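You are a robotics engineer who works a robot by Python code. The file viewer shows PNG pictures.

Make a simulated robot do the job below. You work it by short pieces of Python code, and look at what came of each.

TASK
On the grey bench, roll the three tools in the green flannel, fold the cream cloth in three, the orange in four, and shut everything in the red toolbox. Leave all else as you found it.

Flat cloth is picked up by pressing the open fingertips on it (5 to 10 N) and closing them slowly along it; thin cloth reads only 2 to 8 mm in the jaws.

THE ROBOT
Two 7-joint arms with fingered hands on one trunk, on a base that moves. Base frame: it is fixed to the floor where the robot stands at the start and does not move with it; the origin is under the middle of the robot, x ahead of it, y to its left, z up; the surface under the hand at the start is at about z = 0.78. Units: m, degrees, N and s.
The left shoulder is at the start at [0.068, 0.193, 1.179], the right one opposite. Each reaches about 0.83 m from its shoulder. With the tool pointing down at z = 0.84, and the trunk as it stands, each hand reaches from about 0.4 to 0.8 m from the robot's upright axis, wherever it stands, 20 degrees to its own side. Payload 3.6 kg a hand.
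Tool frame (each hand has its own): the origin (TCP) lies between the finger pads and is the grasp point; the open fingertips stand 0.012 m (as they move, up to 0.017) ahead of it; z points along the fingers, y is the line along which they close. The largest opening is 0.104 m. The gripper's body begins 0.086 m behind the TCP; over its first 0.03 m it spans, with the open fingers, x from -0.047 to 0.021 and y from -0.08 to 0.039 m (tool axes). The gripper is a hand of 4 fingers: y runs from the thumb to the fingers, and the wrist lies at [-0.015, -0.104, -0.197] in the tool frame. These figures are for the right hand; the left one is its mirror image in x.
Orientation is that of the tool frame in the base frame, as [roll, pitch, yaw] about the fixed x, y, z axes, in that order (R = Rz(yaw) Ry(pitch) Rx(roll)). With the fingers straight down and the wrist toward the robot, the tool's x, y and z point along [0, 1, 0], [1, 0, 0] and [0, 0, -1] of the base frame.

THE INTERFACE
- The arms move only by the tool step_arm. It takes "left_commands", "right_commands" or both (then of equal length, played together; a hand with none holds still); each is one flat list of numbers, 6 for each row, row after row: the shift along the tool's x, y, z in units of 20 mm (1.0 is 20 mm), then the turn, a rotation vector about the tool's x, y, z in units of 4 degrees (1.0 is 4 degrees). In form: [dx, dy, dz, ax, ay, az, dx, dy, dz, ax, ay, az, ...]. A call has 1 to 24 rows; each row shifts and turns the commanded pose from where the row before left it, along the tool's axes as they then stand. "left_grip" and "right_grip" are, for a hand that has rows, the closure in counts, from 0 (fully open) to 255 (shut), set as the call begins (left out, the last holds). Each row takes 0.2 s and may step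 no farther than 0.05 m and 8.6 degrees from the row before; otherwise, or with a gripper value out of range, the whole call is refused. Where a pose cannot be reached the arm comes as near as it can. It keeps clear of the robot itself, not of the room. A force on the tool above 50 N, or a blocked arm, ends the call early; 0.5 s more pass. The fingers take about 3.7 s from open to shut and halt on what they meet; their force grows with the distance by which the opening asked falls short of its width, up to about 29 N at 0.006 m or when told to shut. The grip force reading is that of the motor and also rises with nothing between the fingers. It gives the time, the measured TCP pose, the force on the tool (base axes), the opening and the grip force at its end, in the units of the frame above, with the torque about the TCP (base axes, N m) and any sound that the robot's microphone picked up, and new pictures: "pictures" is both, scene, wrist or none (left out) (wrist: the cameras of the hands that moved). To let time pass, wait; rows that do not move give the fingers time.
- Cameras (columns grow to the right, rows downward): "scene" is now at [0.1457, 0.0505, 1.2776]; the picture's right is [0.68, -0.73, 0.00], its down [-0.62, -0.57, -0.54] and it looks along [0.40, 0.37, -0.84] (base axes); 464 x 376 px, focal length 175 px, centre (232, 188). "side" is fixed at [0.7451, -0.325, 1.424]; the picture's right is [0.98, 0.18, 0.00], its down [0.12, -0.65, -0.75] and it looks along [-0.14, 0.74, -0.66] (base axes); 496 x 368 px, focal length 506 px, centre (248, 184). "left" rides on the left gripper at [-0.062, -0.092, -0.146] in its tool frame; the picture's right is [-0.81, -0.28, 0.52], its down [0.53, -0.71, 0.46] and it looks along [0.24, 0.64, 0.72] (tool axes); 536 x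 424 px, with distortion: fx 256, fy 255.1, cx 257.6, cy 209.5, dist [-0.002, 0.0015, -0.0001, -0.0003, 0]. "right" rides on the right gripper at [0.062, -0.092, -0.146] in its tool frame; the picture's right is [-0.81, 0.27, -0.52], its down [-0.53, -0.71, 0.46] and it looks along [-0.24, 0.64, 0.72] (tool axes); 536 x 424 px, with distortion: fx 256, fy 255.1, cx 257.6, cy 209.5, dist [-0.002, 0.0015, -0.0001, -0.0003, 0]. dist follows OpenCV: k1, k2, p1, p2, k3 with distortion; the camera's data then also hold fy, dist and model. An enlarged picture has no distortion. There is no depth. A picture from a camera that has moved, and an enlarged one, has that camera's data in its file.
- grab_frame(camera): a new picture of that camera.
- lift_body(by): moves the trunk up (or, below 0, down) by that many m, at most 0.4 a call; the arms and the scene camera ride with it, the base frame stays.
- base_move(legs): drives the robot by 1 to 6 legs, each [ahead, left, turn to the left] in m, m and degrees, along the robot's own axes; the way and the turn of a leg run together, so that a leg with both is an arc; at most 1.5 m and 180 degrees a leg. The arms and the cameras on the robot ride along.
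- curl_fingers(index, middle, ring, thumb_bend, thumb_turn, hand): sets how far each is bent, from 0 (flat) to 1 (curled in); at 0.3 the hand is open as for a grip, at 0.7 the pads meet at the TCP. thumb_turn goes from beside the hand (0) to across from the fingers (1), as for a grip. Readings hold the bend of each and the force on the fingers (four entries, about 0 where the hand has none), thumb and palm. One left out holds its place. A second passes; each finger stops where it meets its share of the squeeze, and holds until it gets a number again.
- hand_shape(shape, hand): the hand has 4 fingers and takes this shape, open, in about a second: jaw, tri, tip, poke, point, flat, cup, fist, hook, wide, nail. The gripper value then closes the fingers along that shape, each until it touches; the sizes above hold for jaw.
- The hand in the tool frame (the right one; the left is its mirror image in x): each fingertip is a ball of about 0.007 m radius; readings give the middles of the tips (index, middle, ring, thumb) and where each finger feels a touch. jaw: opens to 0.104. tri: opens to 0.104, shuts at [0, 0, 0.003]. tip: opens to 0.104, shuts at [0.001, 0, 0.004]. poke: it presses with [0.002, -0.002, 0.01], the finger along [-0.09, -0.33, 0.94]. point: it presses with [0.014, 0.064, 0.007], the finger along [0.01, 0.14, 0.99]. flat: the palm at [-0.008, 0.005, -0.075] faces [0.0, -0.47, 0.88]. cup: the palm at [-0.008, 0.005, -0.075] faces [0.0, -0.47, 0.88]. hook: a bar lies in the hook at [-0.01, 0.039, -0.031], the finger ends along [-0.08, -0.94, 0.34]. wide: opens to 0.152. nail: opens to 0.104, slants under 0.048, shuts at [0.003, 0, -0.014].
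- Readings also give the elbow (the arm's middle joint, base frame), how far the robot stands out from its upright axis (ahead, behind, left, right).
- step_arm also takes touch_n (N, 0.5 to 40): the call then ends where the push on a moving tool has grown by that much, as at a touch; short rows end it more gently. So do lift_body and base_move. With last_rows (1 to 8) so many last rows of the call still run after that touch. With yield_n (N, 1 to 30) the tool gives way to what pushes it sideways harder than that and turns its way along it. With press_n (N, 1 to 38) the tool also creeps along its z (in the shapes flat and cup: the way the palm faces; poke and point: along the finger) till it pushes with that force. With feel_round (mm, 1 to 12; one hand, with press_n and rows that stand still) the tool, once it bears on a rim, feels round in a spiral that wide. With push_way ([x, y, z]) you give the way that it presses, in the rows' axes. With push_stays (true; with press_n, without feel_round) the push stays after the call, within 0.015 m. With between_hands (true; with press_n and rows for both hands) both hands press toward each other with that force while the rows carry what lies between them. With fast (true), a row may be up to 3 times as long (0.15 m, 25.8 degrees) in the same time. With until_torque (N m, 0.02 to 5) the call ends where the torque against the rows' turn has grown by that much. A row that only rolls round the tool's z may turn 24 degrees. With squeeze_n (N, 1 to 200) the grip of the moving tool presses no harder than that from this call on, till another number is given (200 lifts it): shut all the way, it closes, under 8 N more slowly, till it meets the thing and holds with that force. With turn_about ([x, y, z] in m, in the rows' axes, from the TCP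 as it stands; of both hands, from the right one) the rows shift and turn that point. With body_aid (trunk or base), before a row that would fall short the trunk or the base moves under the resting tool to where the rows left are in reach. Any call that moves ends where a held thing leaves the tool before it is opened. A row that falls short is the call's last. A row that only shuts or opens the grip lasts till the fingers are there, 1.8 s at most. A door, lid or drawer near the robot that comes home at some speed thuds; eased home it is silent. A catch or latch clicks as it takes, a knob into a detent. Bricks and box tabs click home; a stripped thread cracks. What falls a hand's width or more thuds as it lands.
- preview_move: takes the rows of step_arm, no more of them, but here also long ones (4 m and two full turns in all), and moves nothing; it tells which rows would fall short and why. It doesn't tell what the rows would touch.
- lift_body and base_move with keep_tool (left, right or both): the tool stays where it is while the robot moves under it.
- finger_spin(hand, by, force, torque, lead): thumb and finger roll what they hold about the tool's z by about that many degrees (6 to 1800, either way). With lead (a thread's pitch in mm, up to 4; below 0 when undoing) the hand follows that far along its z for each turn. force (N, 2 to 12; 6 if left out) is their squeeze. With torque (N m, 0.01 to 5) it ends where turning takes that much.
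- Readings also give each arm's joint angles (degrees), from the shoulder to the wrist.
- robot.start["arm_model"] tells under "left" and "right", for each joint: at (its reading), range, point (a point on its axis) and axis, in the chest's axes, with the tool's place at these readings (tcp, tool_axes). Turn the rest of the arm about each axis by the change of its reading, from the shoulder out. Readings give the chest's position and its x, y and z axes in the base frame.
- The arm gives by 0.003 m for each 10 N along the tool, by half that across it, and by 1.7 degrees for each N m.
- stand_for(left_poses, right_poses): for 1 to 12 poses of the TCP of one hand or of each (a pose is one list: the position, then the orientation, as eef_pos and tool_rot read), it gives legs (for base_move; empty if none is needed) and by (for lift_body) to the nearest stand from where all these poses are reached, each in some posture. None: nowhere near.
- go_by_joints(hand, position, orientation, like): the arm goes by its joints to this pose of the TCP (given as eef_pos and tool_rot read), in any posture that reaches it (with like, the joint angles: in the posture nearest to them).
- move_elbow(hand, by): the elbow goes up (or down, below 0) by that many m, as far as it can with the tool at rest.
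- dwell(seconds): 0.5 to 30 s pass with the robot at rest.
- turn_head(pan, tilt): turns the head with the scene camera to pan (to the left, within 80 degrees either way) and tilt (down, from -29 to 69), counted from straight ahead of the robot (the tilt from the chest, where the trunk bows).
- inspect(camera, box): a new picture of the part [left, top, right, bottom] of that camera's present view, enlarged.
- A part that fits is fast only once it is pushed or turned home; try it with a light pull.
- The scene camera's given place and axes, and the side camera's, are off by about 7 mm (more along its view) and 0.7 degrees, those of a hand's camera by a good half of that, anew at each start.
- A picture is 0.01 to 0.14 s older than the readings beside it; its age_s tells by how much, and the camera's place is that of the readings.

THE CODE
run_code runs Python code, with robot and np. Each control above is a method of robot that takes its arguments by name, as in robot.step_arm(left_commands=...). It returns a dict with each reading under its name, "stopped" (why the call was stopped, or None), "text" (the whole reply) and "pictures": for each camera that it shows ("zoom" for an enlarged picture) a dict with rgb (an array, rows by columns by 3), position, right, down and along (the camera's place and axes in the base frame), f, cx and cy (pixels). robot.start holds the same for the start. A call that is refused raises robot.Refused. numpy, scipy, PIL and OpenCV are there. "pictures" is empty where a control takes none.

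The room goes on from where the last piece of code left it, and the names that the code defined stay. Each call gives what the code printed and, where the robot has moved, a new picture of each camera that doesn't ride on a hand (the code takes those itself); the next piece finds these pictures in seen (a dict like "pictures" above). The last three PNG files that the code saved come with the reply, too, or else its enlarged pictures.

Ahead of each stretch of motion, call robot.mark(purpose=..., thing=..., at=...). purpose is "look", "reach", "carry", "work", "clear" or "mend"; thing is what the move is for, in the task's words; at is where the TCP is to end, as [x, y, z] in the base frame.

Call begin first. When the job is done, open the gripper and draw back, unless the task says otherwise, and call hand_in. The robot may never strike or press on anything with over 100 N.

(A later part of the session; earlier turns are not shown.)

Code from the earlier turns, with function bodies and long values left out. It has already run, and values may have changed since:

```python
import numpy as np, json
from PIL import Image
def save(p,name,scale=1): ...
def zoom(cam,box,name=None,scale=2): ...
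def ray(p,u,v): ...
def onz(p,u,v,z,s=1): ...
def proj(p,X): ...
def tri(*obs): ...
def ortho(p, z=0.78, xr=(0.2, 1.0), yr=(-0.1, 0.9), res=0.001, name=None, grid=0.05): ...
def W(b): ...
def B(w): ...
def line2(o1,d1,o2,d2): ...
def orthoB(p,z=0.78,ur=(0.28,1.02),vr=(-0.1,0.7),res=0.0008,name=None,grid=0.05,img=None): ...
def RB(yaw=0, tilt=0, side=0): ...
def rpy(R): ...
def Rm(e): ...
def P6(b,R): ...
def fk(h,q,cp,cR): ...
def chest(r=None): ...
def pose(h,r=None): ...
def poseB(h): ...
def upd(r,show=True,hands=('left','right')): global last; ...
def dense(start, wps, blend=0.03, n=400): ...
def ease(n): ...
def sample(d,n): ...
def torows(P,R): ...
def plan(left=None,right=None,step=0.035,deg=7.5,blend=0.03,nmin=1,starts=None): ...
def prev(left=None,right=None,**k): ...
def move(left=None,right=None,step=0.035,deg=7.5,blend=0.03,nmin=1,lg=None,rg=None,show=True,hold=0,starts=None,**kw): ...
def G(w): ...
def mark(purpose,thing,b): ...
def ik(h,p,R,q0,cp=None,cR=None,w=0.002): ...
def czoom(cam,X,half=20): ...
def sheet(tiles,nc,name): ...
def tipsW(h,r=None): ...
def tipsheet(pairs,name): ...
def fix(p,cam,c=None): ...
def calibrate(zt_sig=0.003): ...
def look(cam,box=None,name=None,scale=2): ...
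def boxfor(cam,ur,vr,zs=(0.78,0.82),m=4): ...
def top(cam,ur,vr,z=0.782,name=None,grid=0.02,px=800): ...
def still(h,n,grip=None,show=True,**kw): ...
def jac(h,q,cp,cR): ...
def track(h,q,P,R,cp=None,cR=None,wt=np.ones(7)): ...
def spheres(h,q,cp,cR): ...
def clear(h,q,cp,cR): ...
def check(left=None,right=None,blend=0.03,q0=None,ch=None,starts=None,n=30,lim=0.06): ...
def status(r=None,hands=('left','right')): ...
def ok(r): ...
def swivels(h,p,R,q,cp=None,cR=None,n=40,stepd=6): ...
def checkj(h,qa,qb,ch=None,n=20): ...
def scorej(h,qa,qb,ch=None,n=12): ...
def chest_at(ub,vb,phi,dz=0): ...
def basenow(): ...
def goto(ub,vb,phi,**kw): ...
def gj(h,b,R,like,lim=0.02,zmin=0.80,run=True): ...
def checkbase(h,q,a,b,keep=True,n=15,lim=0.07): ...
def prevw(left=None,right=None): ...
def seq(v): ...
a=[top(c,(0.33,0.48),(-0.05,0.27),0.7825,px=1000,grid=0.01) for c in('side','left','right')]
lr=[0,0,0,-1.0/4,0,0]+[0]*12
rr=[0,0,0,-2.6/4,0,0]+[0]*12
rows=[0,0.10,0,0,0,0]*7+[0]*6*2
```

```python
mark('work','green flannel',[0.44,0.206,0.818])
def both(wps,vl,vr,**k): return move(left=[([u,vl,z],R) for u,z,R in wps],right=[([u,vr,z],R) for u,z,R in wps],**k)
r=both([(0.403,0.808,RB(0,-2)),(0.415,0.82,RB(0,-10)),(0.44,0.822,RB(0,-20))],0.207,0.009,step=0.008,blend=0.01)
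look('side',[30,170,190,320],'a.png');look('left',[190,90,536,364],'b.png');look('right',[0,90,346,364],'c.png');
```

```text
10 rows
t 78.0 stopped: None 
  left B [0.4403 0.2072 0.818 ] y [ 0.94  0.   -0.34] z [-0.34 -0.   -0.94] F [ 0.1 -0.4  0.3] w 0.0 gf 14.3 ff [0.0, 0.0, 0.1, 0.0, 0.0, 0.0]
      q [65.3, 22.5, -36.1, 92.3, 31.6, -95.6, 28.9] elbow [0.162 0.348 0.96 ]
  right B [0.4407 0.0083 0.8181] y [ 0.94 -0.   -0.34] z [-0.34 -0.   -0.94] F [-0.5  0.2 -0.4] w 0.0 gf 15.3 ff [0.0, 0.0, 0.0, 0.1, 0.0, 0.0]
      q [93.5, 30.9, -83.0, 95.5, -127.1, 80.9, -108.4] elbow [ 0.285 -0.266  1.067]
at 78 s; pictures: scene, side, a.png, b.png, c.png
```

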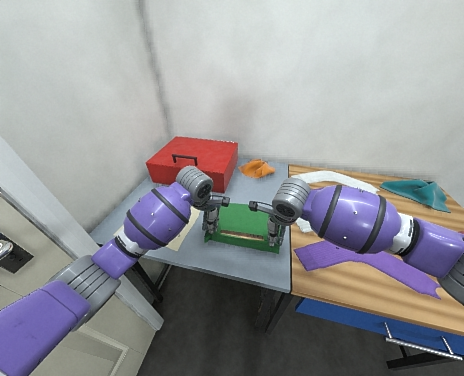

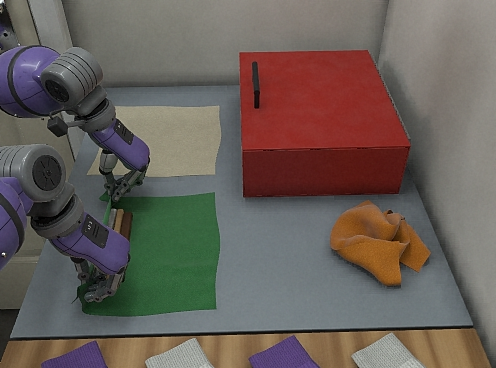

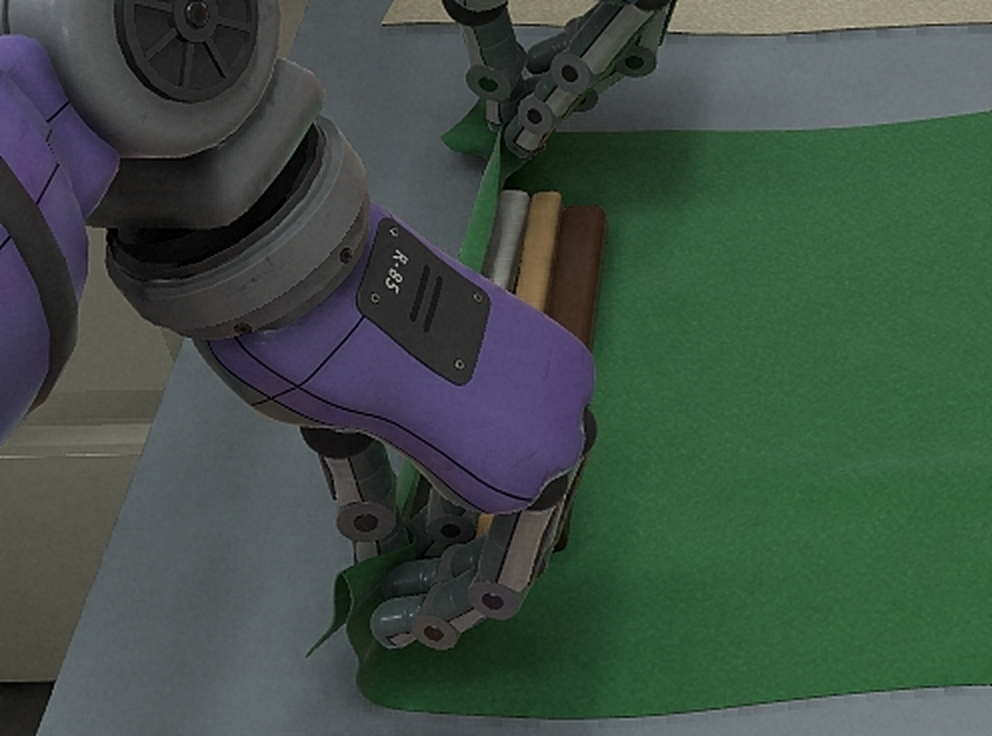

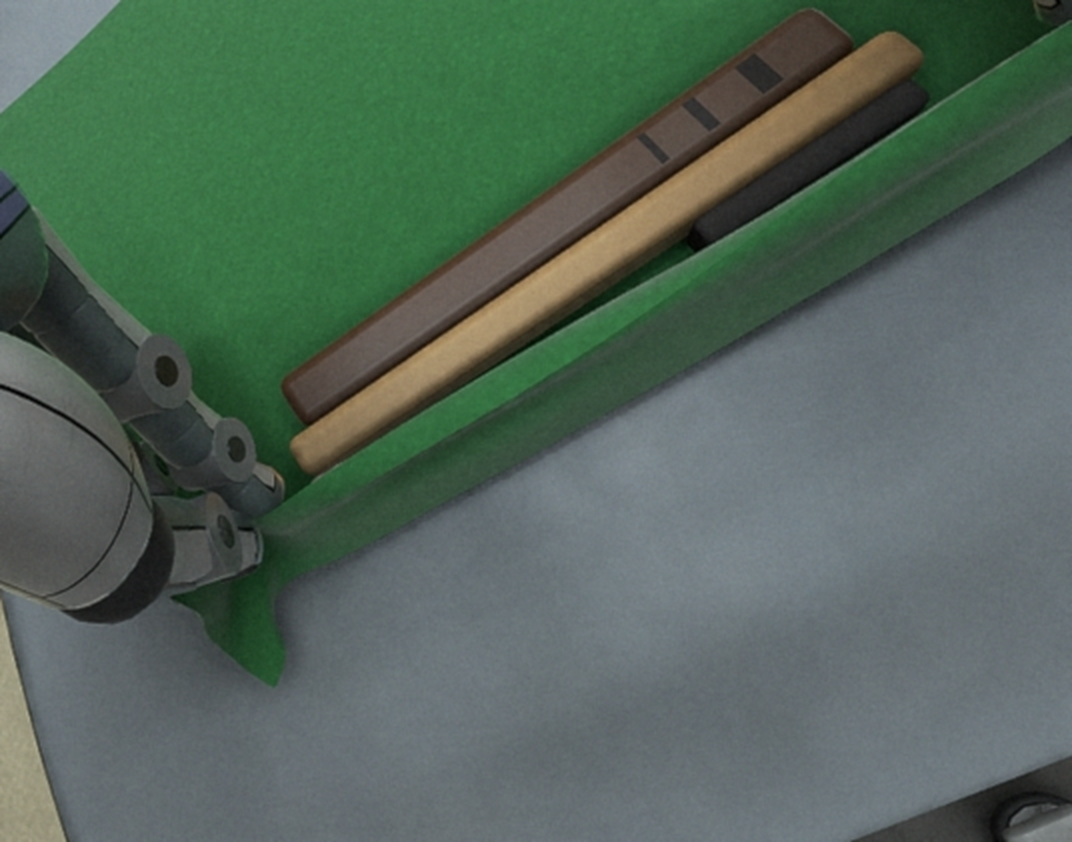

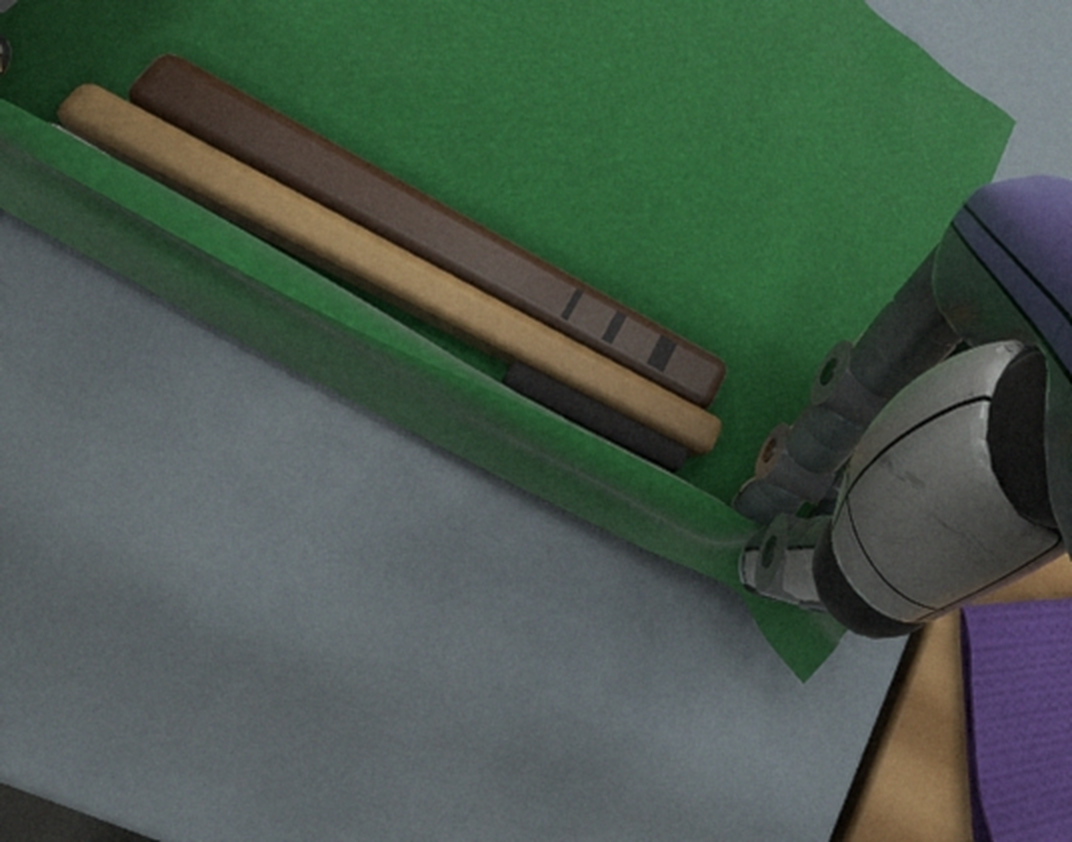

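```python
r=both([(0.465,0.818,RB(0,-22)),(0.485,0.812,RB(0,-24))],0.207,0.009,step=0.008,blend=0.01)
look('side',[50,170,210,320],'a.png');look('left',[190,90,536,364],'b.png');look('scene',[185,195,295,275],'c.png');
```

```text
8 rows
t 80.0 stopped: None 
  left B [0.4853 0.2077 0.8116] y [ 0.91  0.   -0.41] z [-0.41  0.   -0.91] F [-0.1 -0.5  0. ] w 0.0 gf 14.8 ff [0.0, 0.0, 0.0, 0.0, 0.1, 0.0]
      q [74.0, 16.2, -37.3, 72.9, 32.4, -92.5, 22.7] elbow [0.202 0.319 0.985]
  right B [0.4853 0.009  0.8116] y [ 0.92  0.   -0.4 ] z [-0.4   0.   -0.92] F [-0.3 -0.1 -0.1] w 0.0 gf 15.2 ff [0.1, 0.0, 0.0, 0.0, 0.0, 0.0]
      q [95.1, 25.2, -81.6, 78.5, -120.9, 77.7, -119.7] elbow [ 0.296 -0.237  1.07 ]
at 80 s; pictures: scene, side, a.png, b.png, c.png
```

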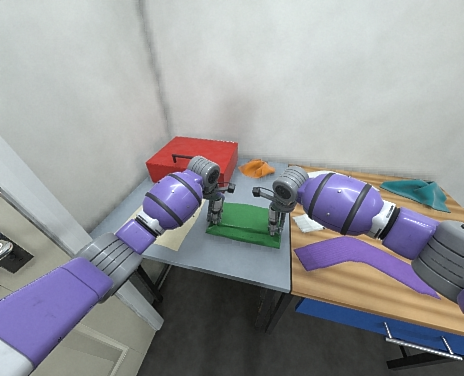

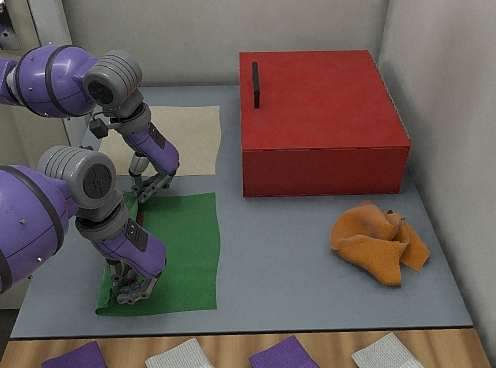

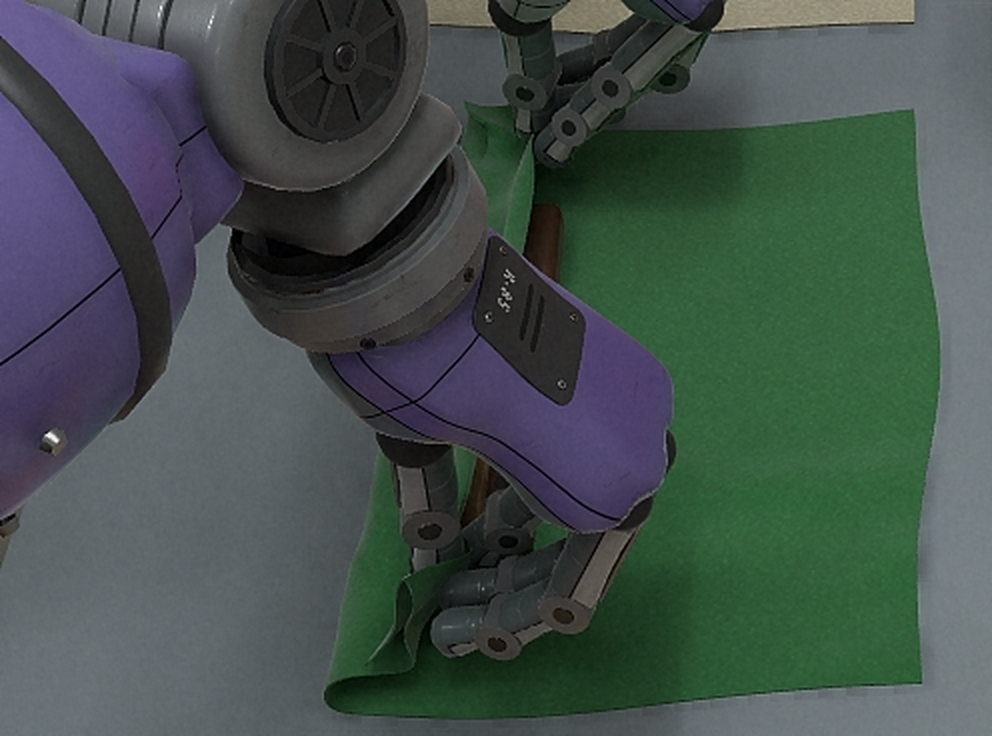

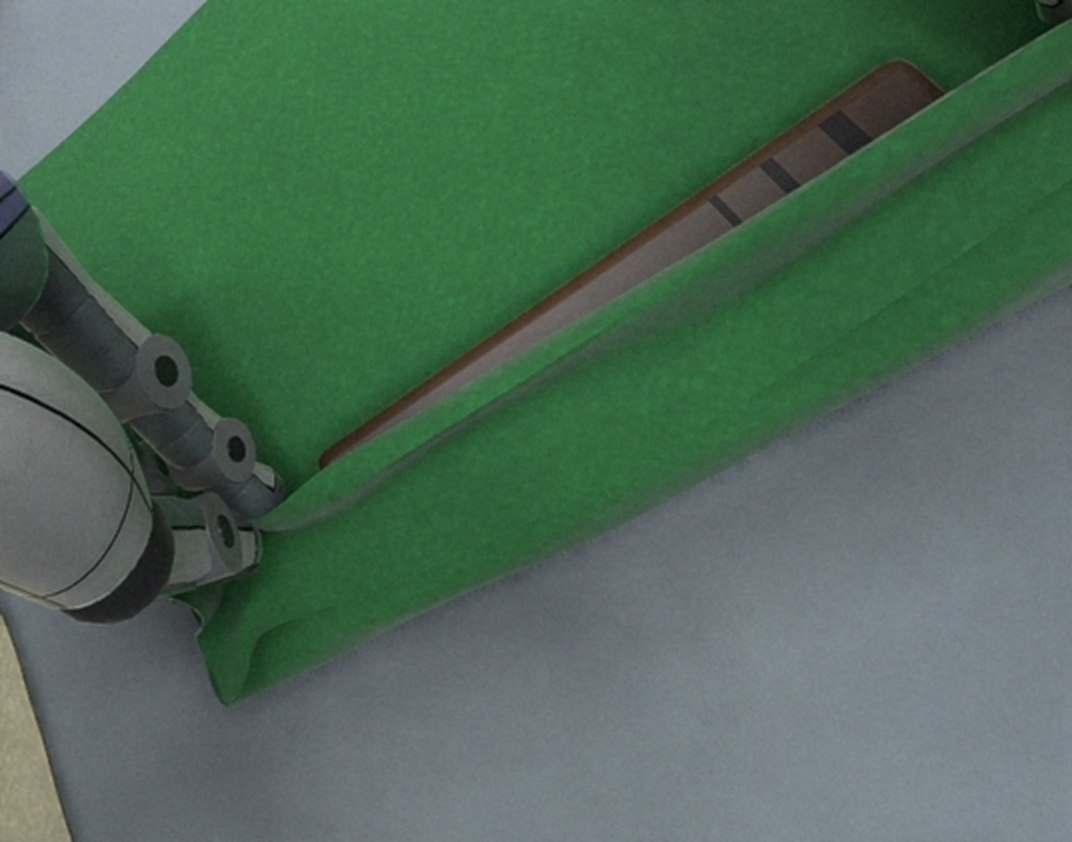

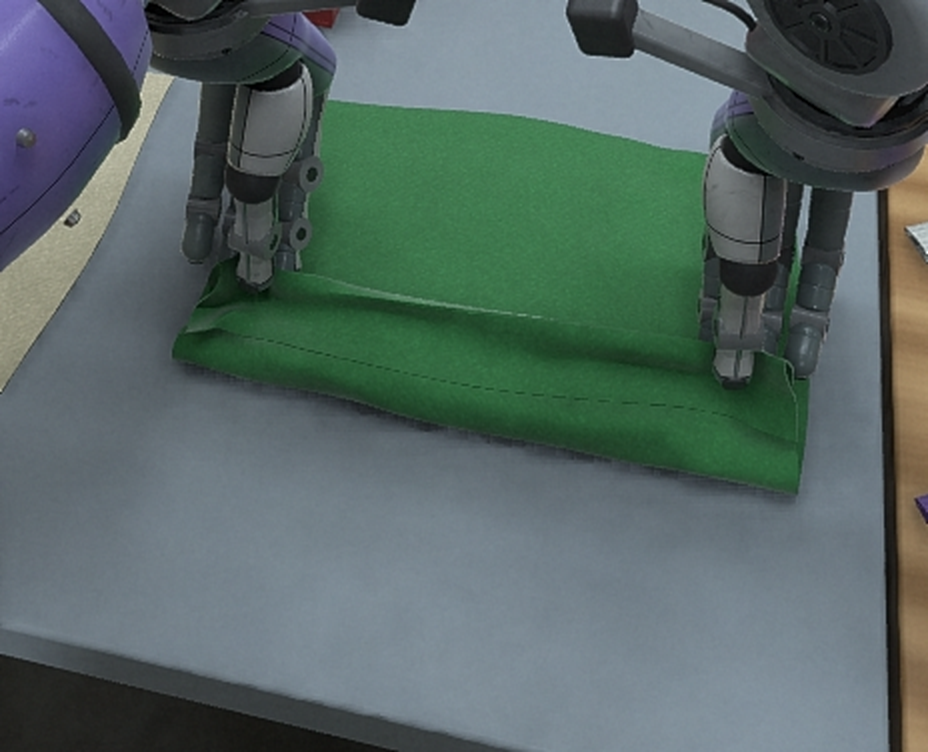

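```python
def thumb_path(pts):
    # pts: (u,z,tilt,opening) of the thumb ball -> (u,z,R) of the TCP
    out=[]
    for u,z,t,w in pts:
        R=RB(0,t); off=B(R@np.array([0,-(w/2+0.0075),0.003])); out.append((u-off[0],z-off[2],R))
    return out
print(B(tipsW('left')),B(tipsW('right')))
mark('work','green flannel',[0.565,0.207,0.805])
wp=thumb_path([(0.478,0.808,-5,0.012),(0.481,0.805,18,0.026)])
ok(both(wp,0.207,0.009,step=0.01,lg=G(0.026),rg=G(0.026),blend=0.01))
print(B(tipsW('left')),B(tipsW('right')))
look('side',[50,170,210,320],'a.png');look('left',[190,90,536,364],'b.png');look('right',[0,90,346,364],'c.png');
```

```text
[[0.4839 0.1958 0.808 ]
 [0.4838 0.2187 0.8083]
 [0.485  0.2351 0.8103]
 [0.4773 0.2055 0.8115]] [[ 0.4835  0.0149  0.8081]
 [ 0.4839 -0.0023  0.808 ]
 [ 0.4851 -0.0179  0.8114]
 [ 0.4764  0.0074  0.8126]]
8 rows
t 82.2 stopped: None 
  left B [0.499  0.207  0.8145] y [0.95 0.   0.31] z [ 0.31  0.   -0.95] F [-0.  -0.1 -0.1] w 0.0285 gf 0.1 ff [0.0, 0.0, 0.1, 0.0, 0.1, 0.0]
      q [50.0, 27.0, -36.3, 102.7, 3.6, -58.4, 38.9] elbow [0.091 0.364 0.923]
  right B [0.4987 0.009  0.8145] y [0.95 0.   0.3 ] z [ 0.3  -0.   -0.95] F [-0.1  0.2  0.3] w 0.0257 gf 0.1 ff [0.1, 0.0, 0.1, 0.0, 0.0, 0.0]
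      q [113.9, 24.8, -126.2, 104.0, -163.8, 70.9, -59.9] elbow [ 0.314 -0.237  1.143]
[[0.5203 0.2009 0.8173]
 [0.5202 0.2181 0.8181]
 [0.5182 0.2357 0.8209]
 [0.4791 0.2072 0.8044]] [[ 0.519   0.0146  0.8167]
 [ 0.5196 -0.0008  0.8167]
 [ 0.5179 -0.0185  0.8208]
 [ 0.48    0.0091  0.806 ]]
at 82 s; pictures: scene, side, a.png, b.png, c.png
```

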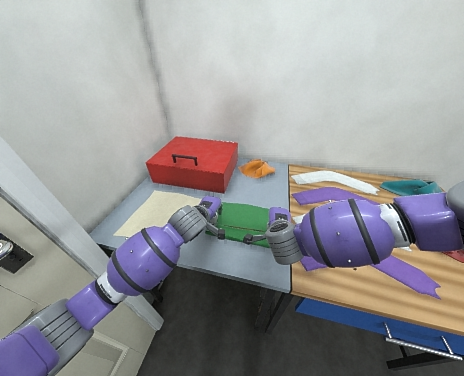

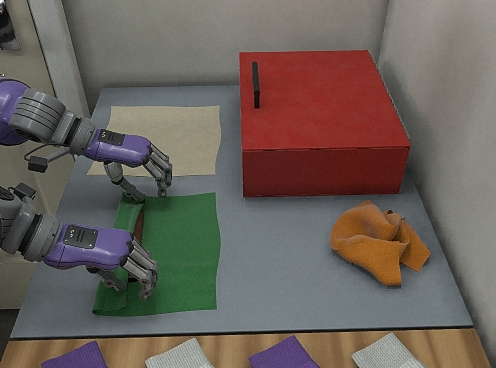

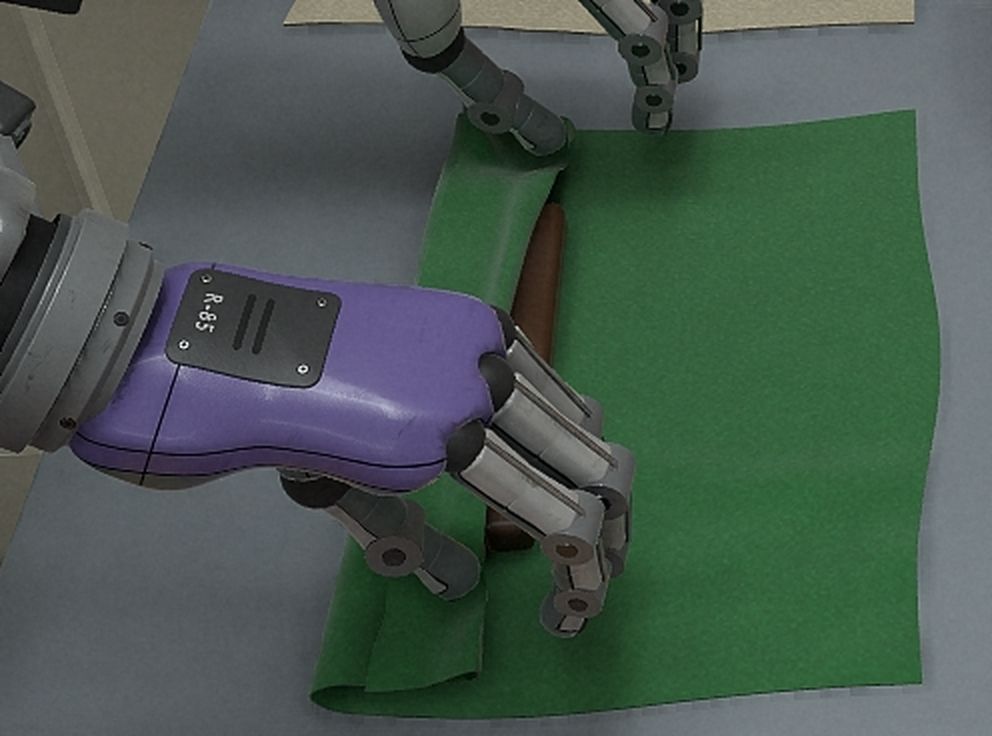

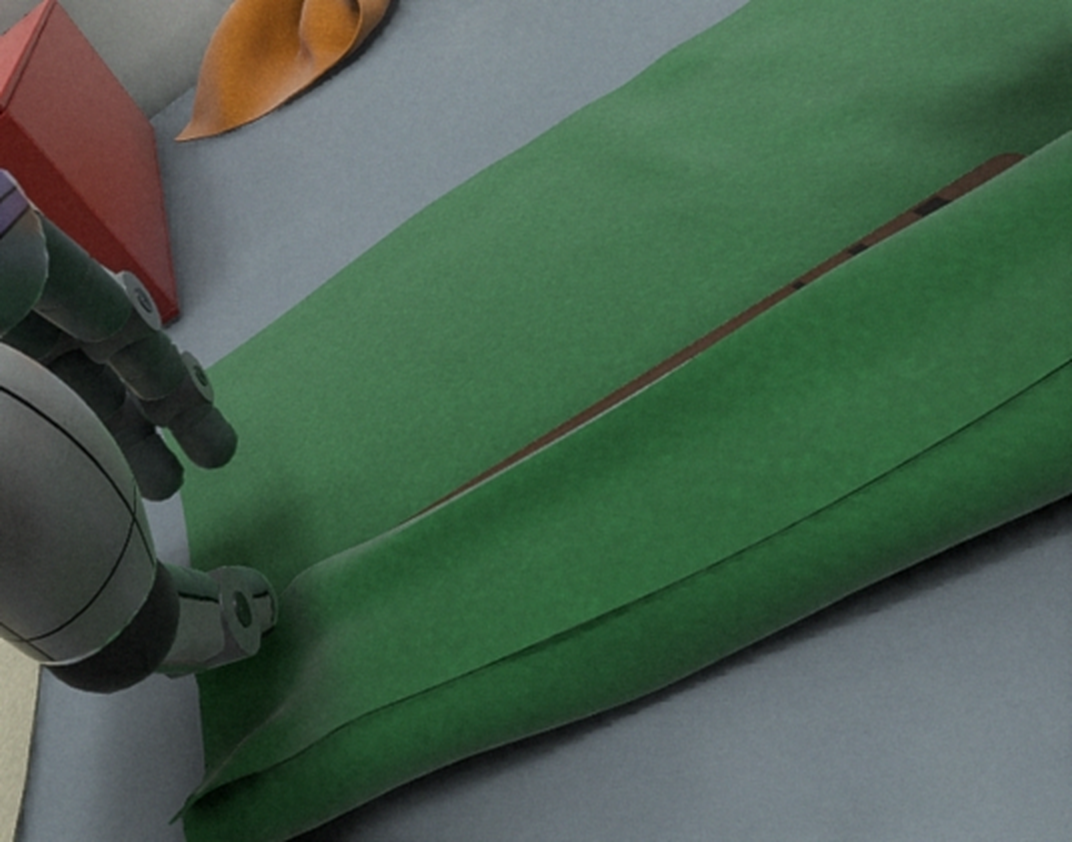

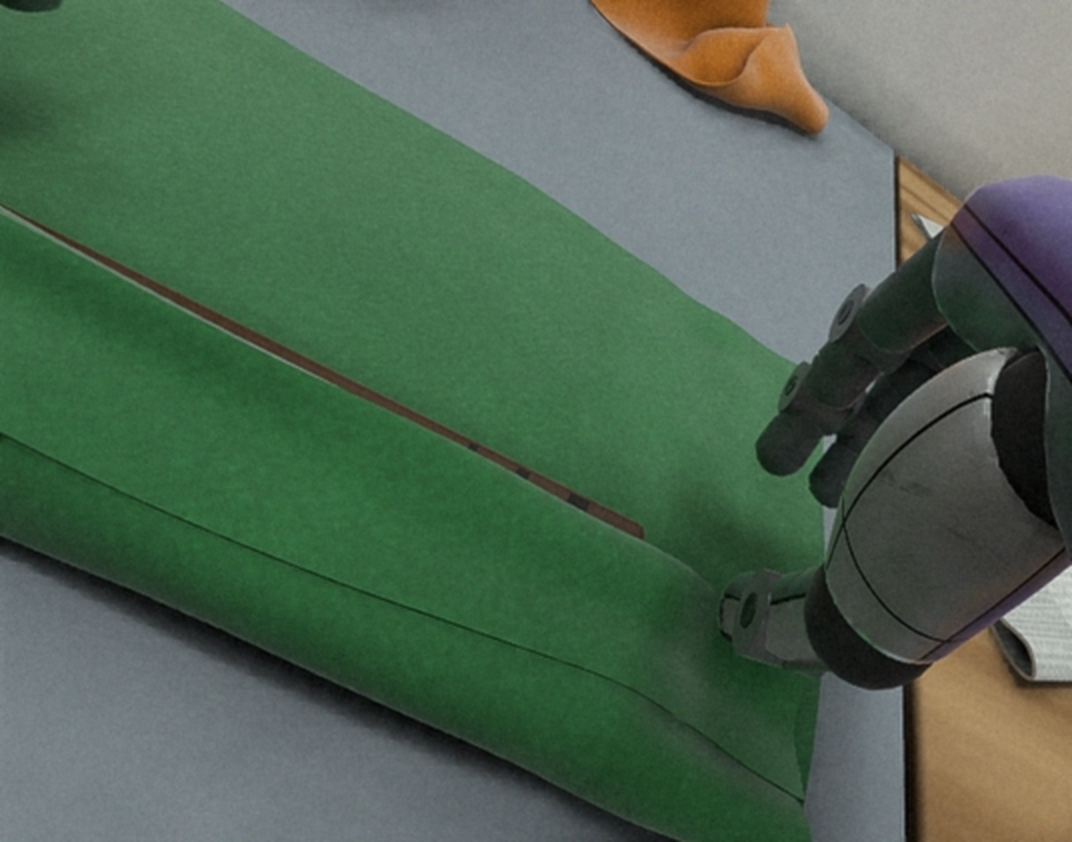

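```python
a=[top(c,(0.42,0.52),(-0.05,0.27),0.800,px=1000,grid=0.01) for c in('side','left','right','scene')]
Image.fromarray(np.vstack(a)).save('a.png')
look('side',[90,285,140,322],'b.png');
```

```text
at 82 s; pictures: a.png, b.png
```

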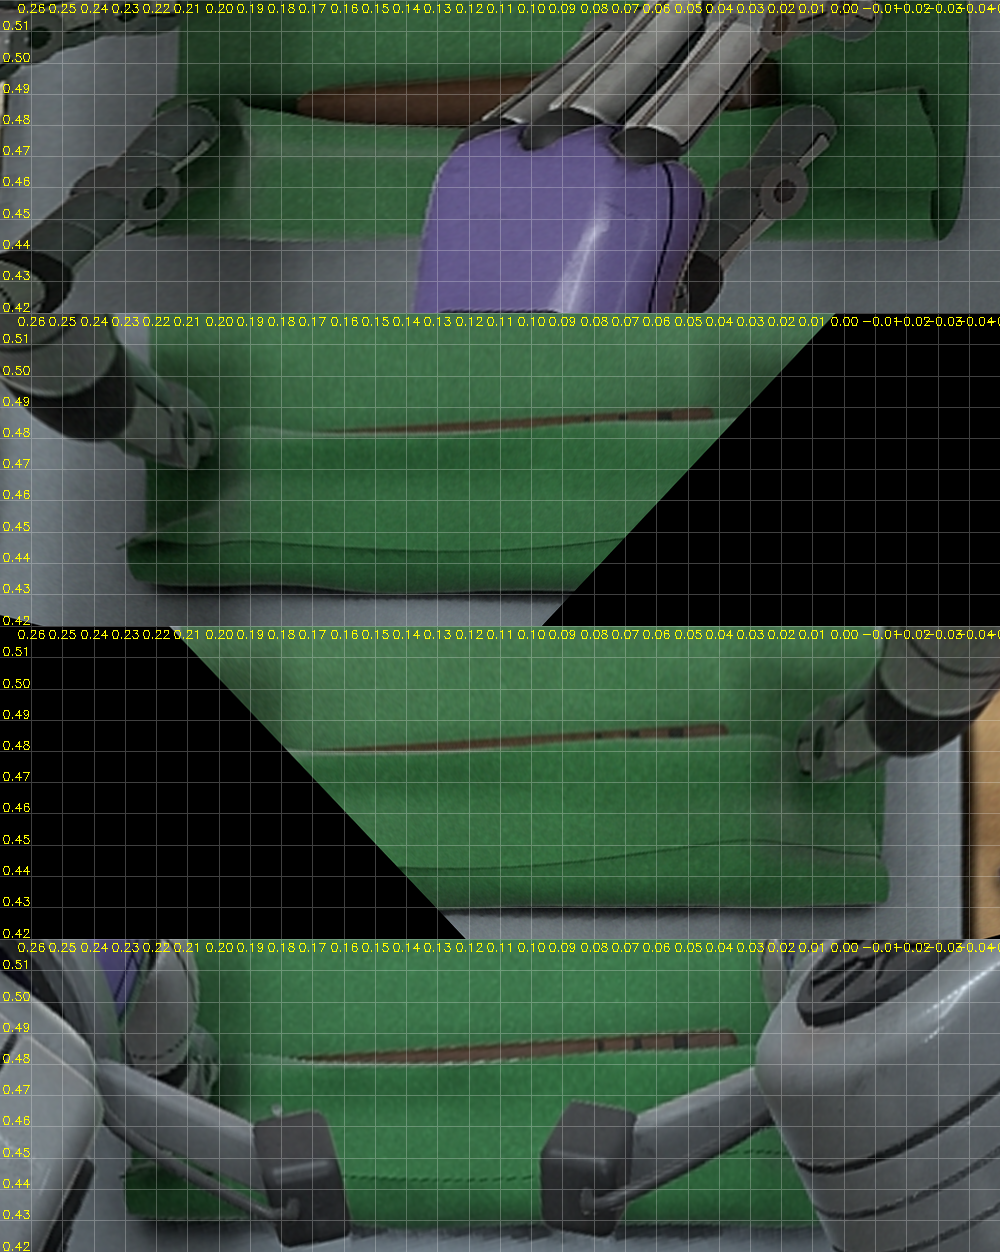

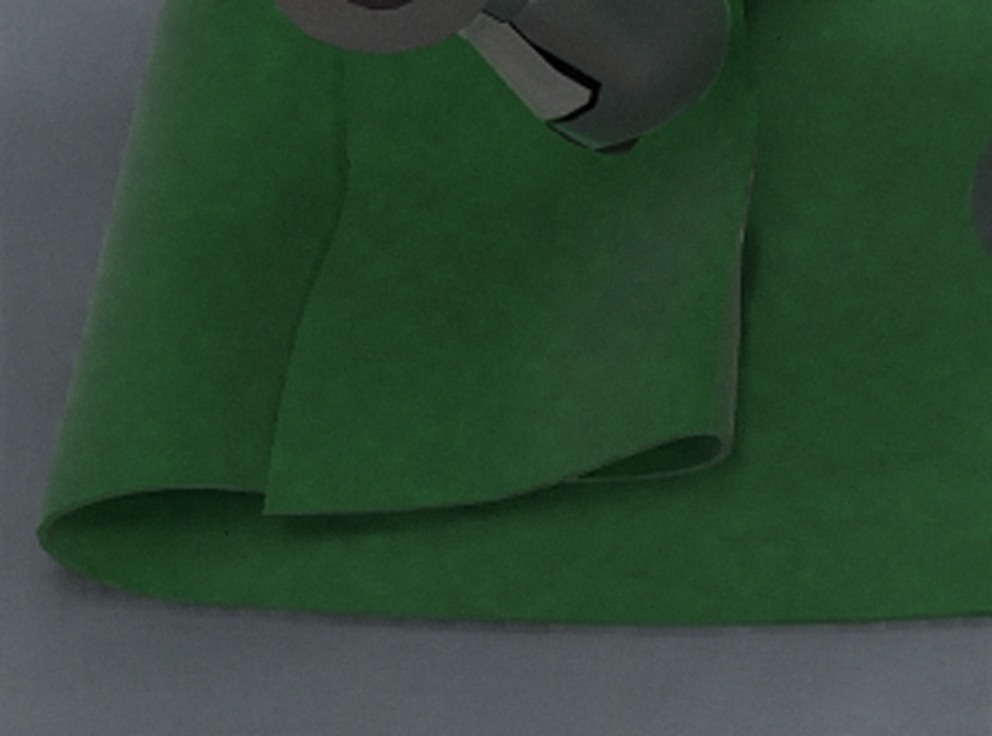

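```python
wp=thumb_path([(0.472,0.814,18,0.027),(0.455,0.812,18,0.027),(0.453,0.794,18,0.027)])
ok(both(wp,0.211,0.004,step=0.01,blend=0.006))
print(B(tipsW('left'))[3],B(tipsW('right'))[3])
look('side',[50,170,210,320],'a.png');look('left',[190,130,450,340],'b.png');look('right',[86,130,346,340],'c.png');
```

```text
7 rows
t 84.0 stopped: None 
  left B [0.472  0.2108 0.8027] y [0.95 0.   0.31] z [ 0.31  0.   -0.95] F [-0.4 -0.3  0.6] w 0.0285 gf 0.1 ff [0.0, 0.0, 0.0, 0.0, 0.0, 0.0]
      q [45.1, 29.3, -35.6, 107.2, 1.6, -58.0, 40.6] elbow [0.067 0.373 0.918]
  right B [0.4723 0.0037 0.8031] y [ 0.95 -0.    0.31] z [ 0.31 -0.   -0.95] F [-0.   0.3  0.3] w 0.0257 gf 0.1 ff [0.0, 0.0, 0.1, 0.0, 0.1, 0.0]
      q [118.7, 20.1, -136.6, 108.3, -164.0, 73.1, -48.1] elbow [ 0.321 -0.215  1.163]
[0.4521 0.211  0.7926] [0.4537 0.0039 0.7945]
at 84 s; pictures: scene, side, a.png, b.png, c.png
```

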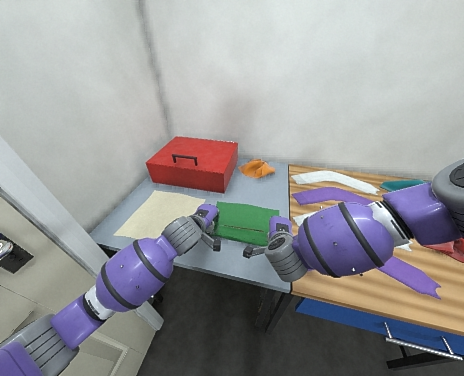

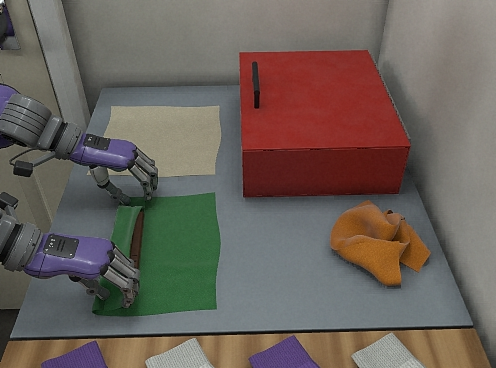

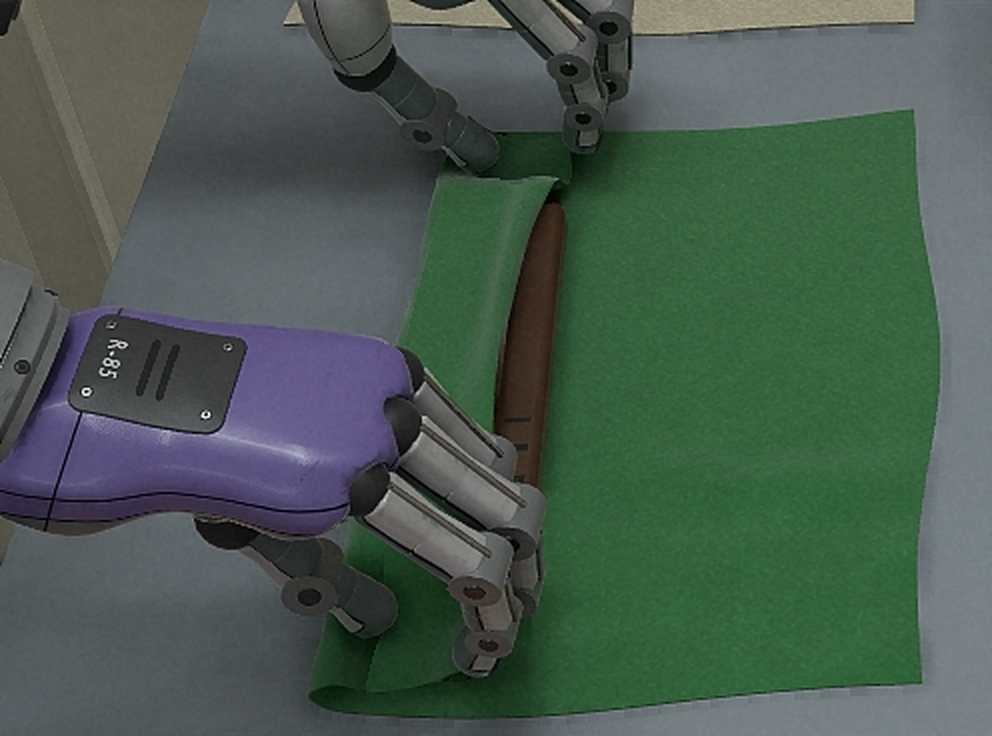

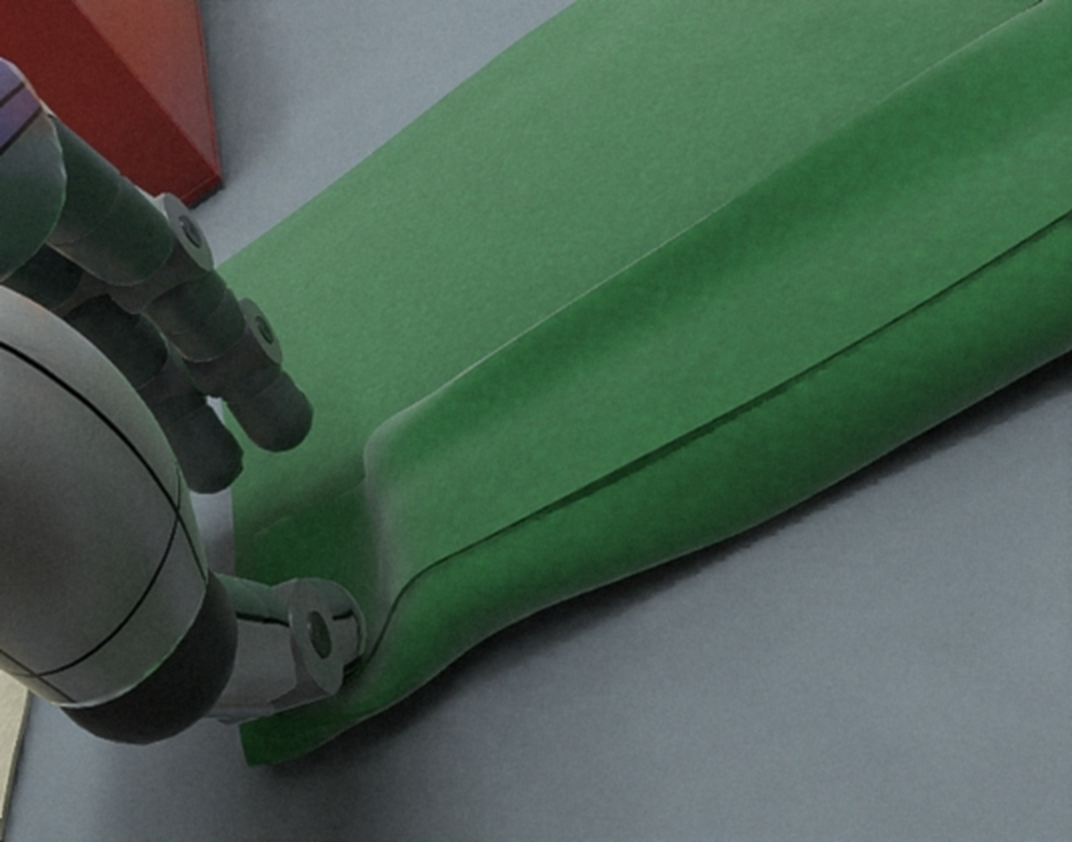

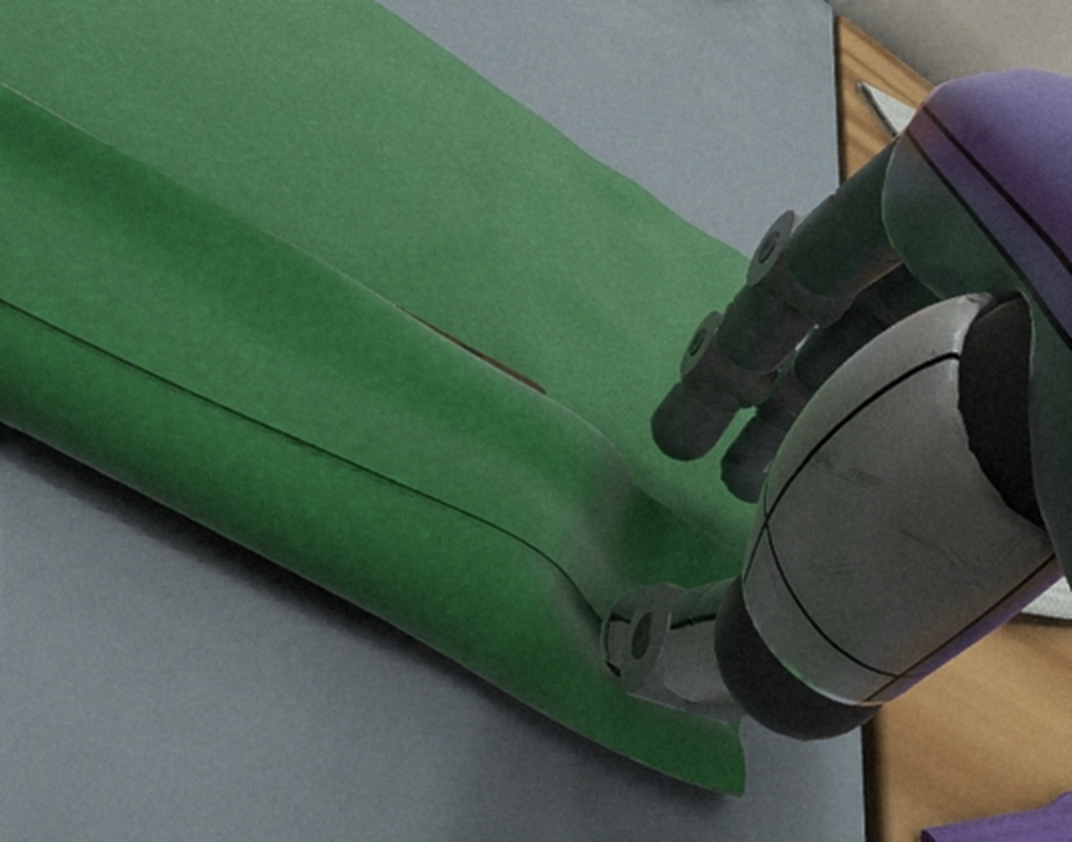

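```python
ok(move(left=[([0.476,0.211,0.802],RB(0,18)),([0.502,0.211,0.802],RB(0,18))],right=[([0.476,0.004,0.8005],RB(0,18)),([0.502,0.004,0.8005],RB(0,18))],step=0.007,blend=0.003))
print(B(tipsW('left'))[3],B(tipsW('right'))[3])
look('side',[50,170,210,320],'a.png');look('left',[190,130,450,340],'b.png');look('right',[86,130,346,340],'c.png');
```

```text
7 rows
t 85.9 stopped: None 
  left B [0.5025 0.2109 0.8023] y [ 0.95 -0.    0.31] z [ 0.31 -0.   -0.95] F [-0.  -0.1  0.4] w 0.0285 gf 0.1 ff [0.0, 0.1, 0.0, 0.0, 0.1, 0.0]
      q [49.6, 26.9, -36.0, 100.2, 3.8, -55.5, 38.5] elbow [0.089 0.364 0.922]
  right B [0.5023 0.0046 0.8002] y [ 0.95 -0.    0.31] z [ 0.31 -0.   -0.95] F [-0.2  0.1  0.2] w 0.0257 gf 0.2 ff [0.0, 0.0, 0.0, 0.0, 0.0, 0.0]
      q [118.4, 19.6, -136.0, 101.8, -162.9, 67.5, -50.3] elbow [ 0.321 -0.212  1.162]
[0.4827 0.2112 0.7922] [0.4836 0.0048 0.7916]
at 86 s; pictures: scene, side, a.png, b.png, c.png
```

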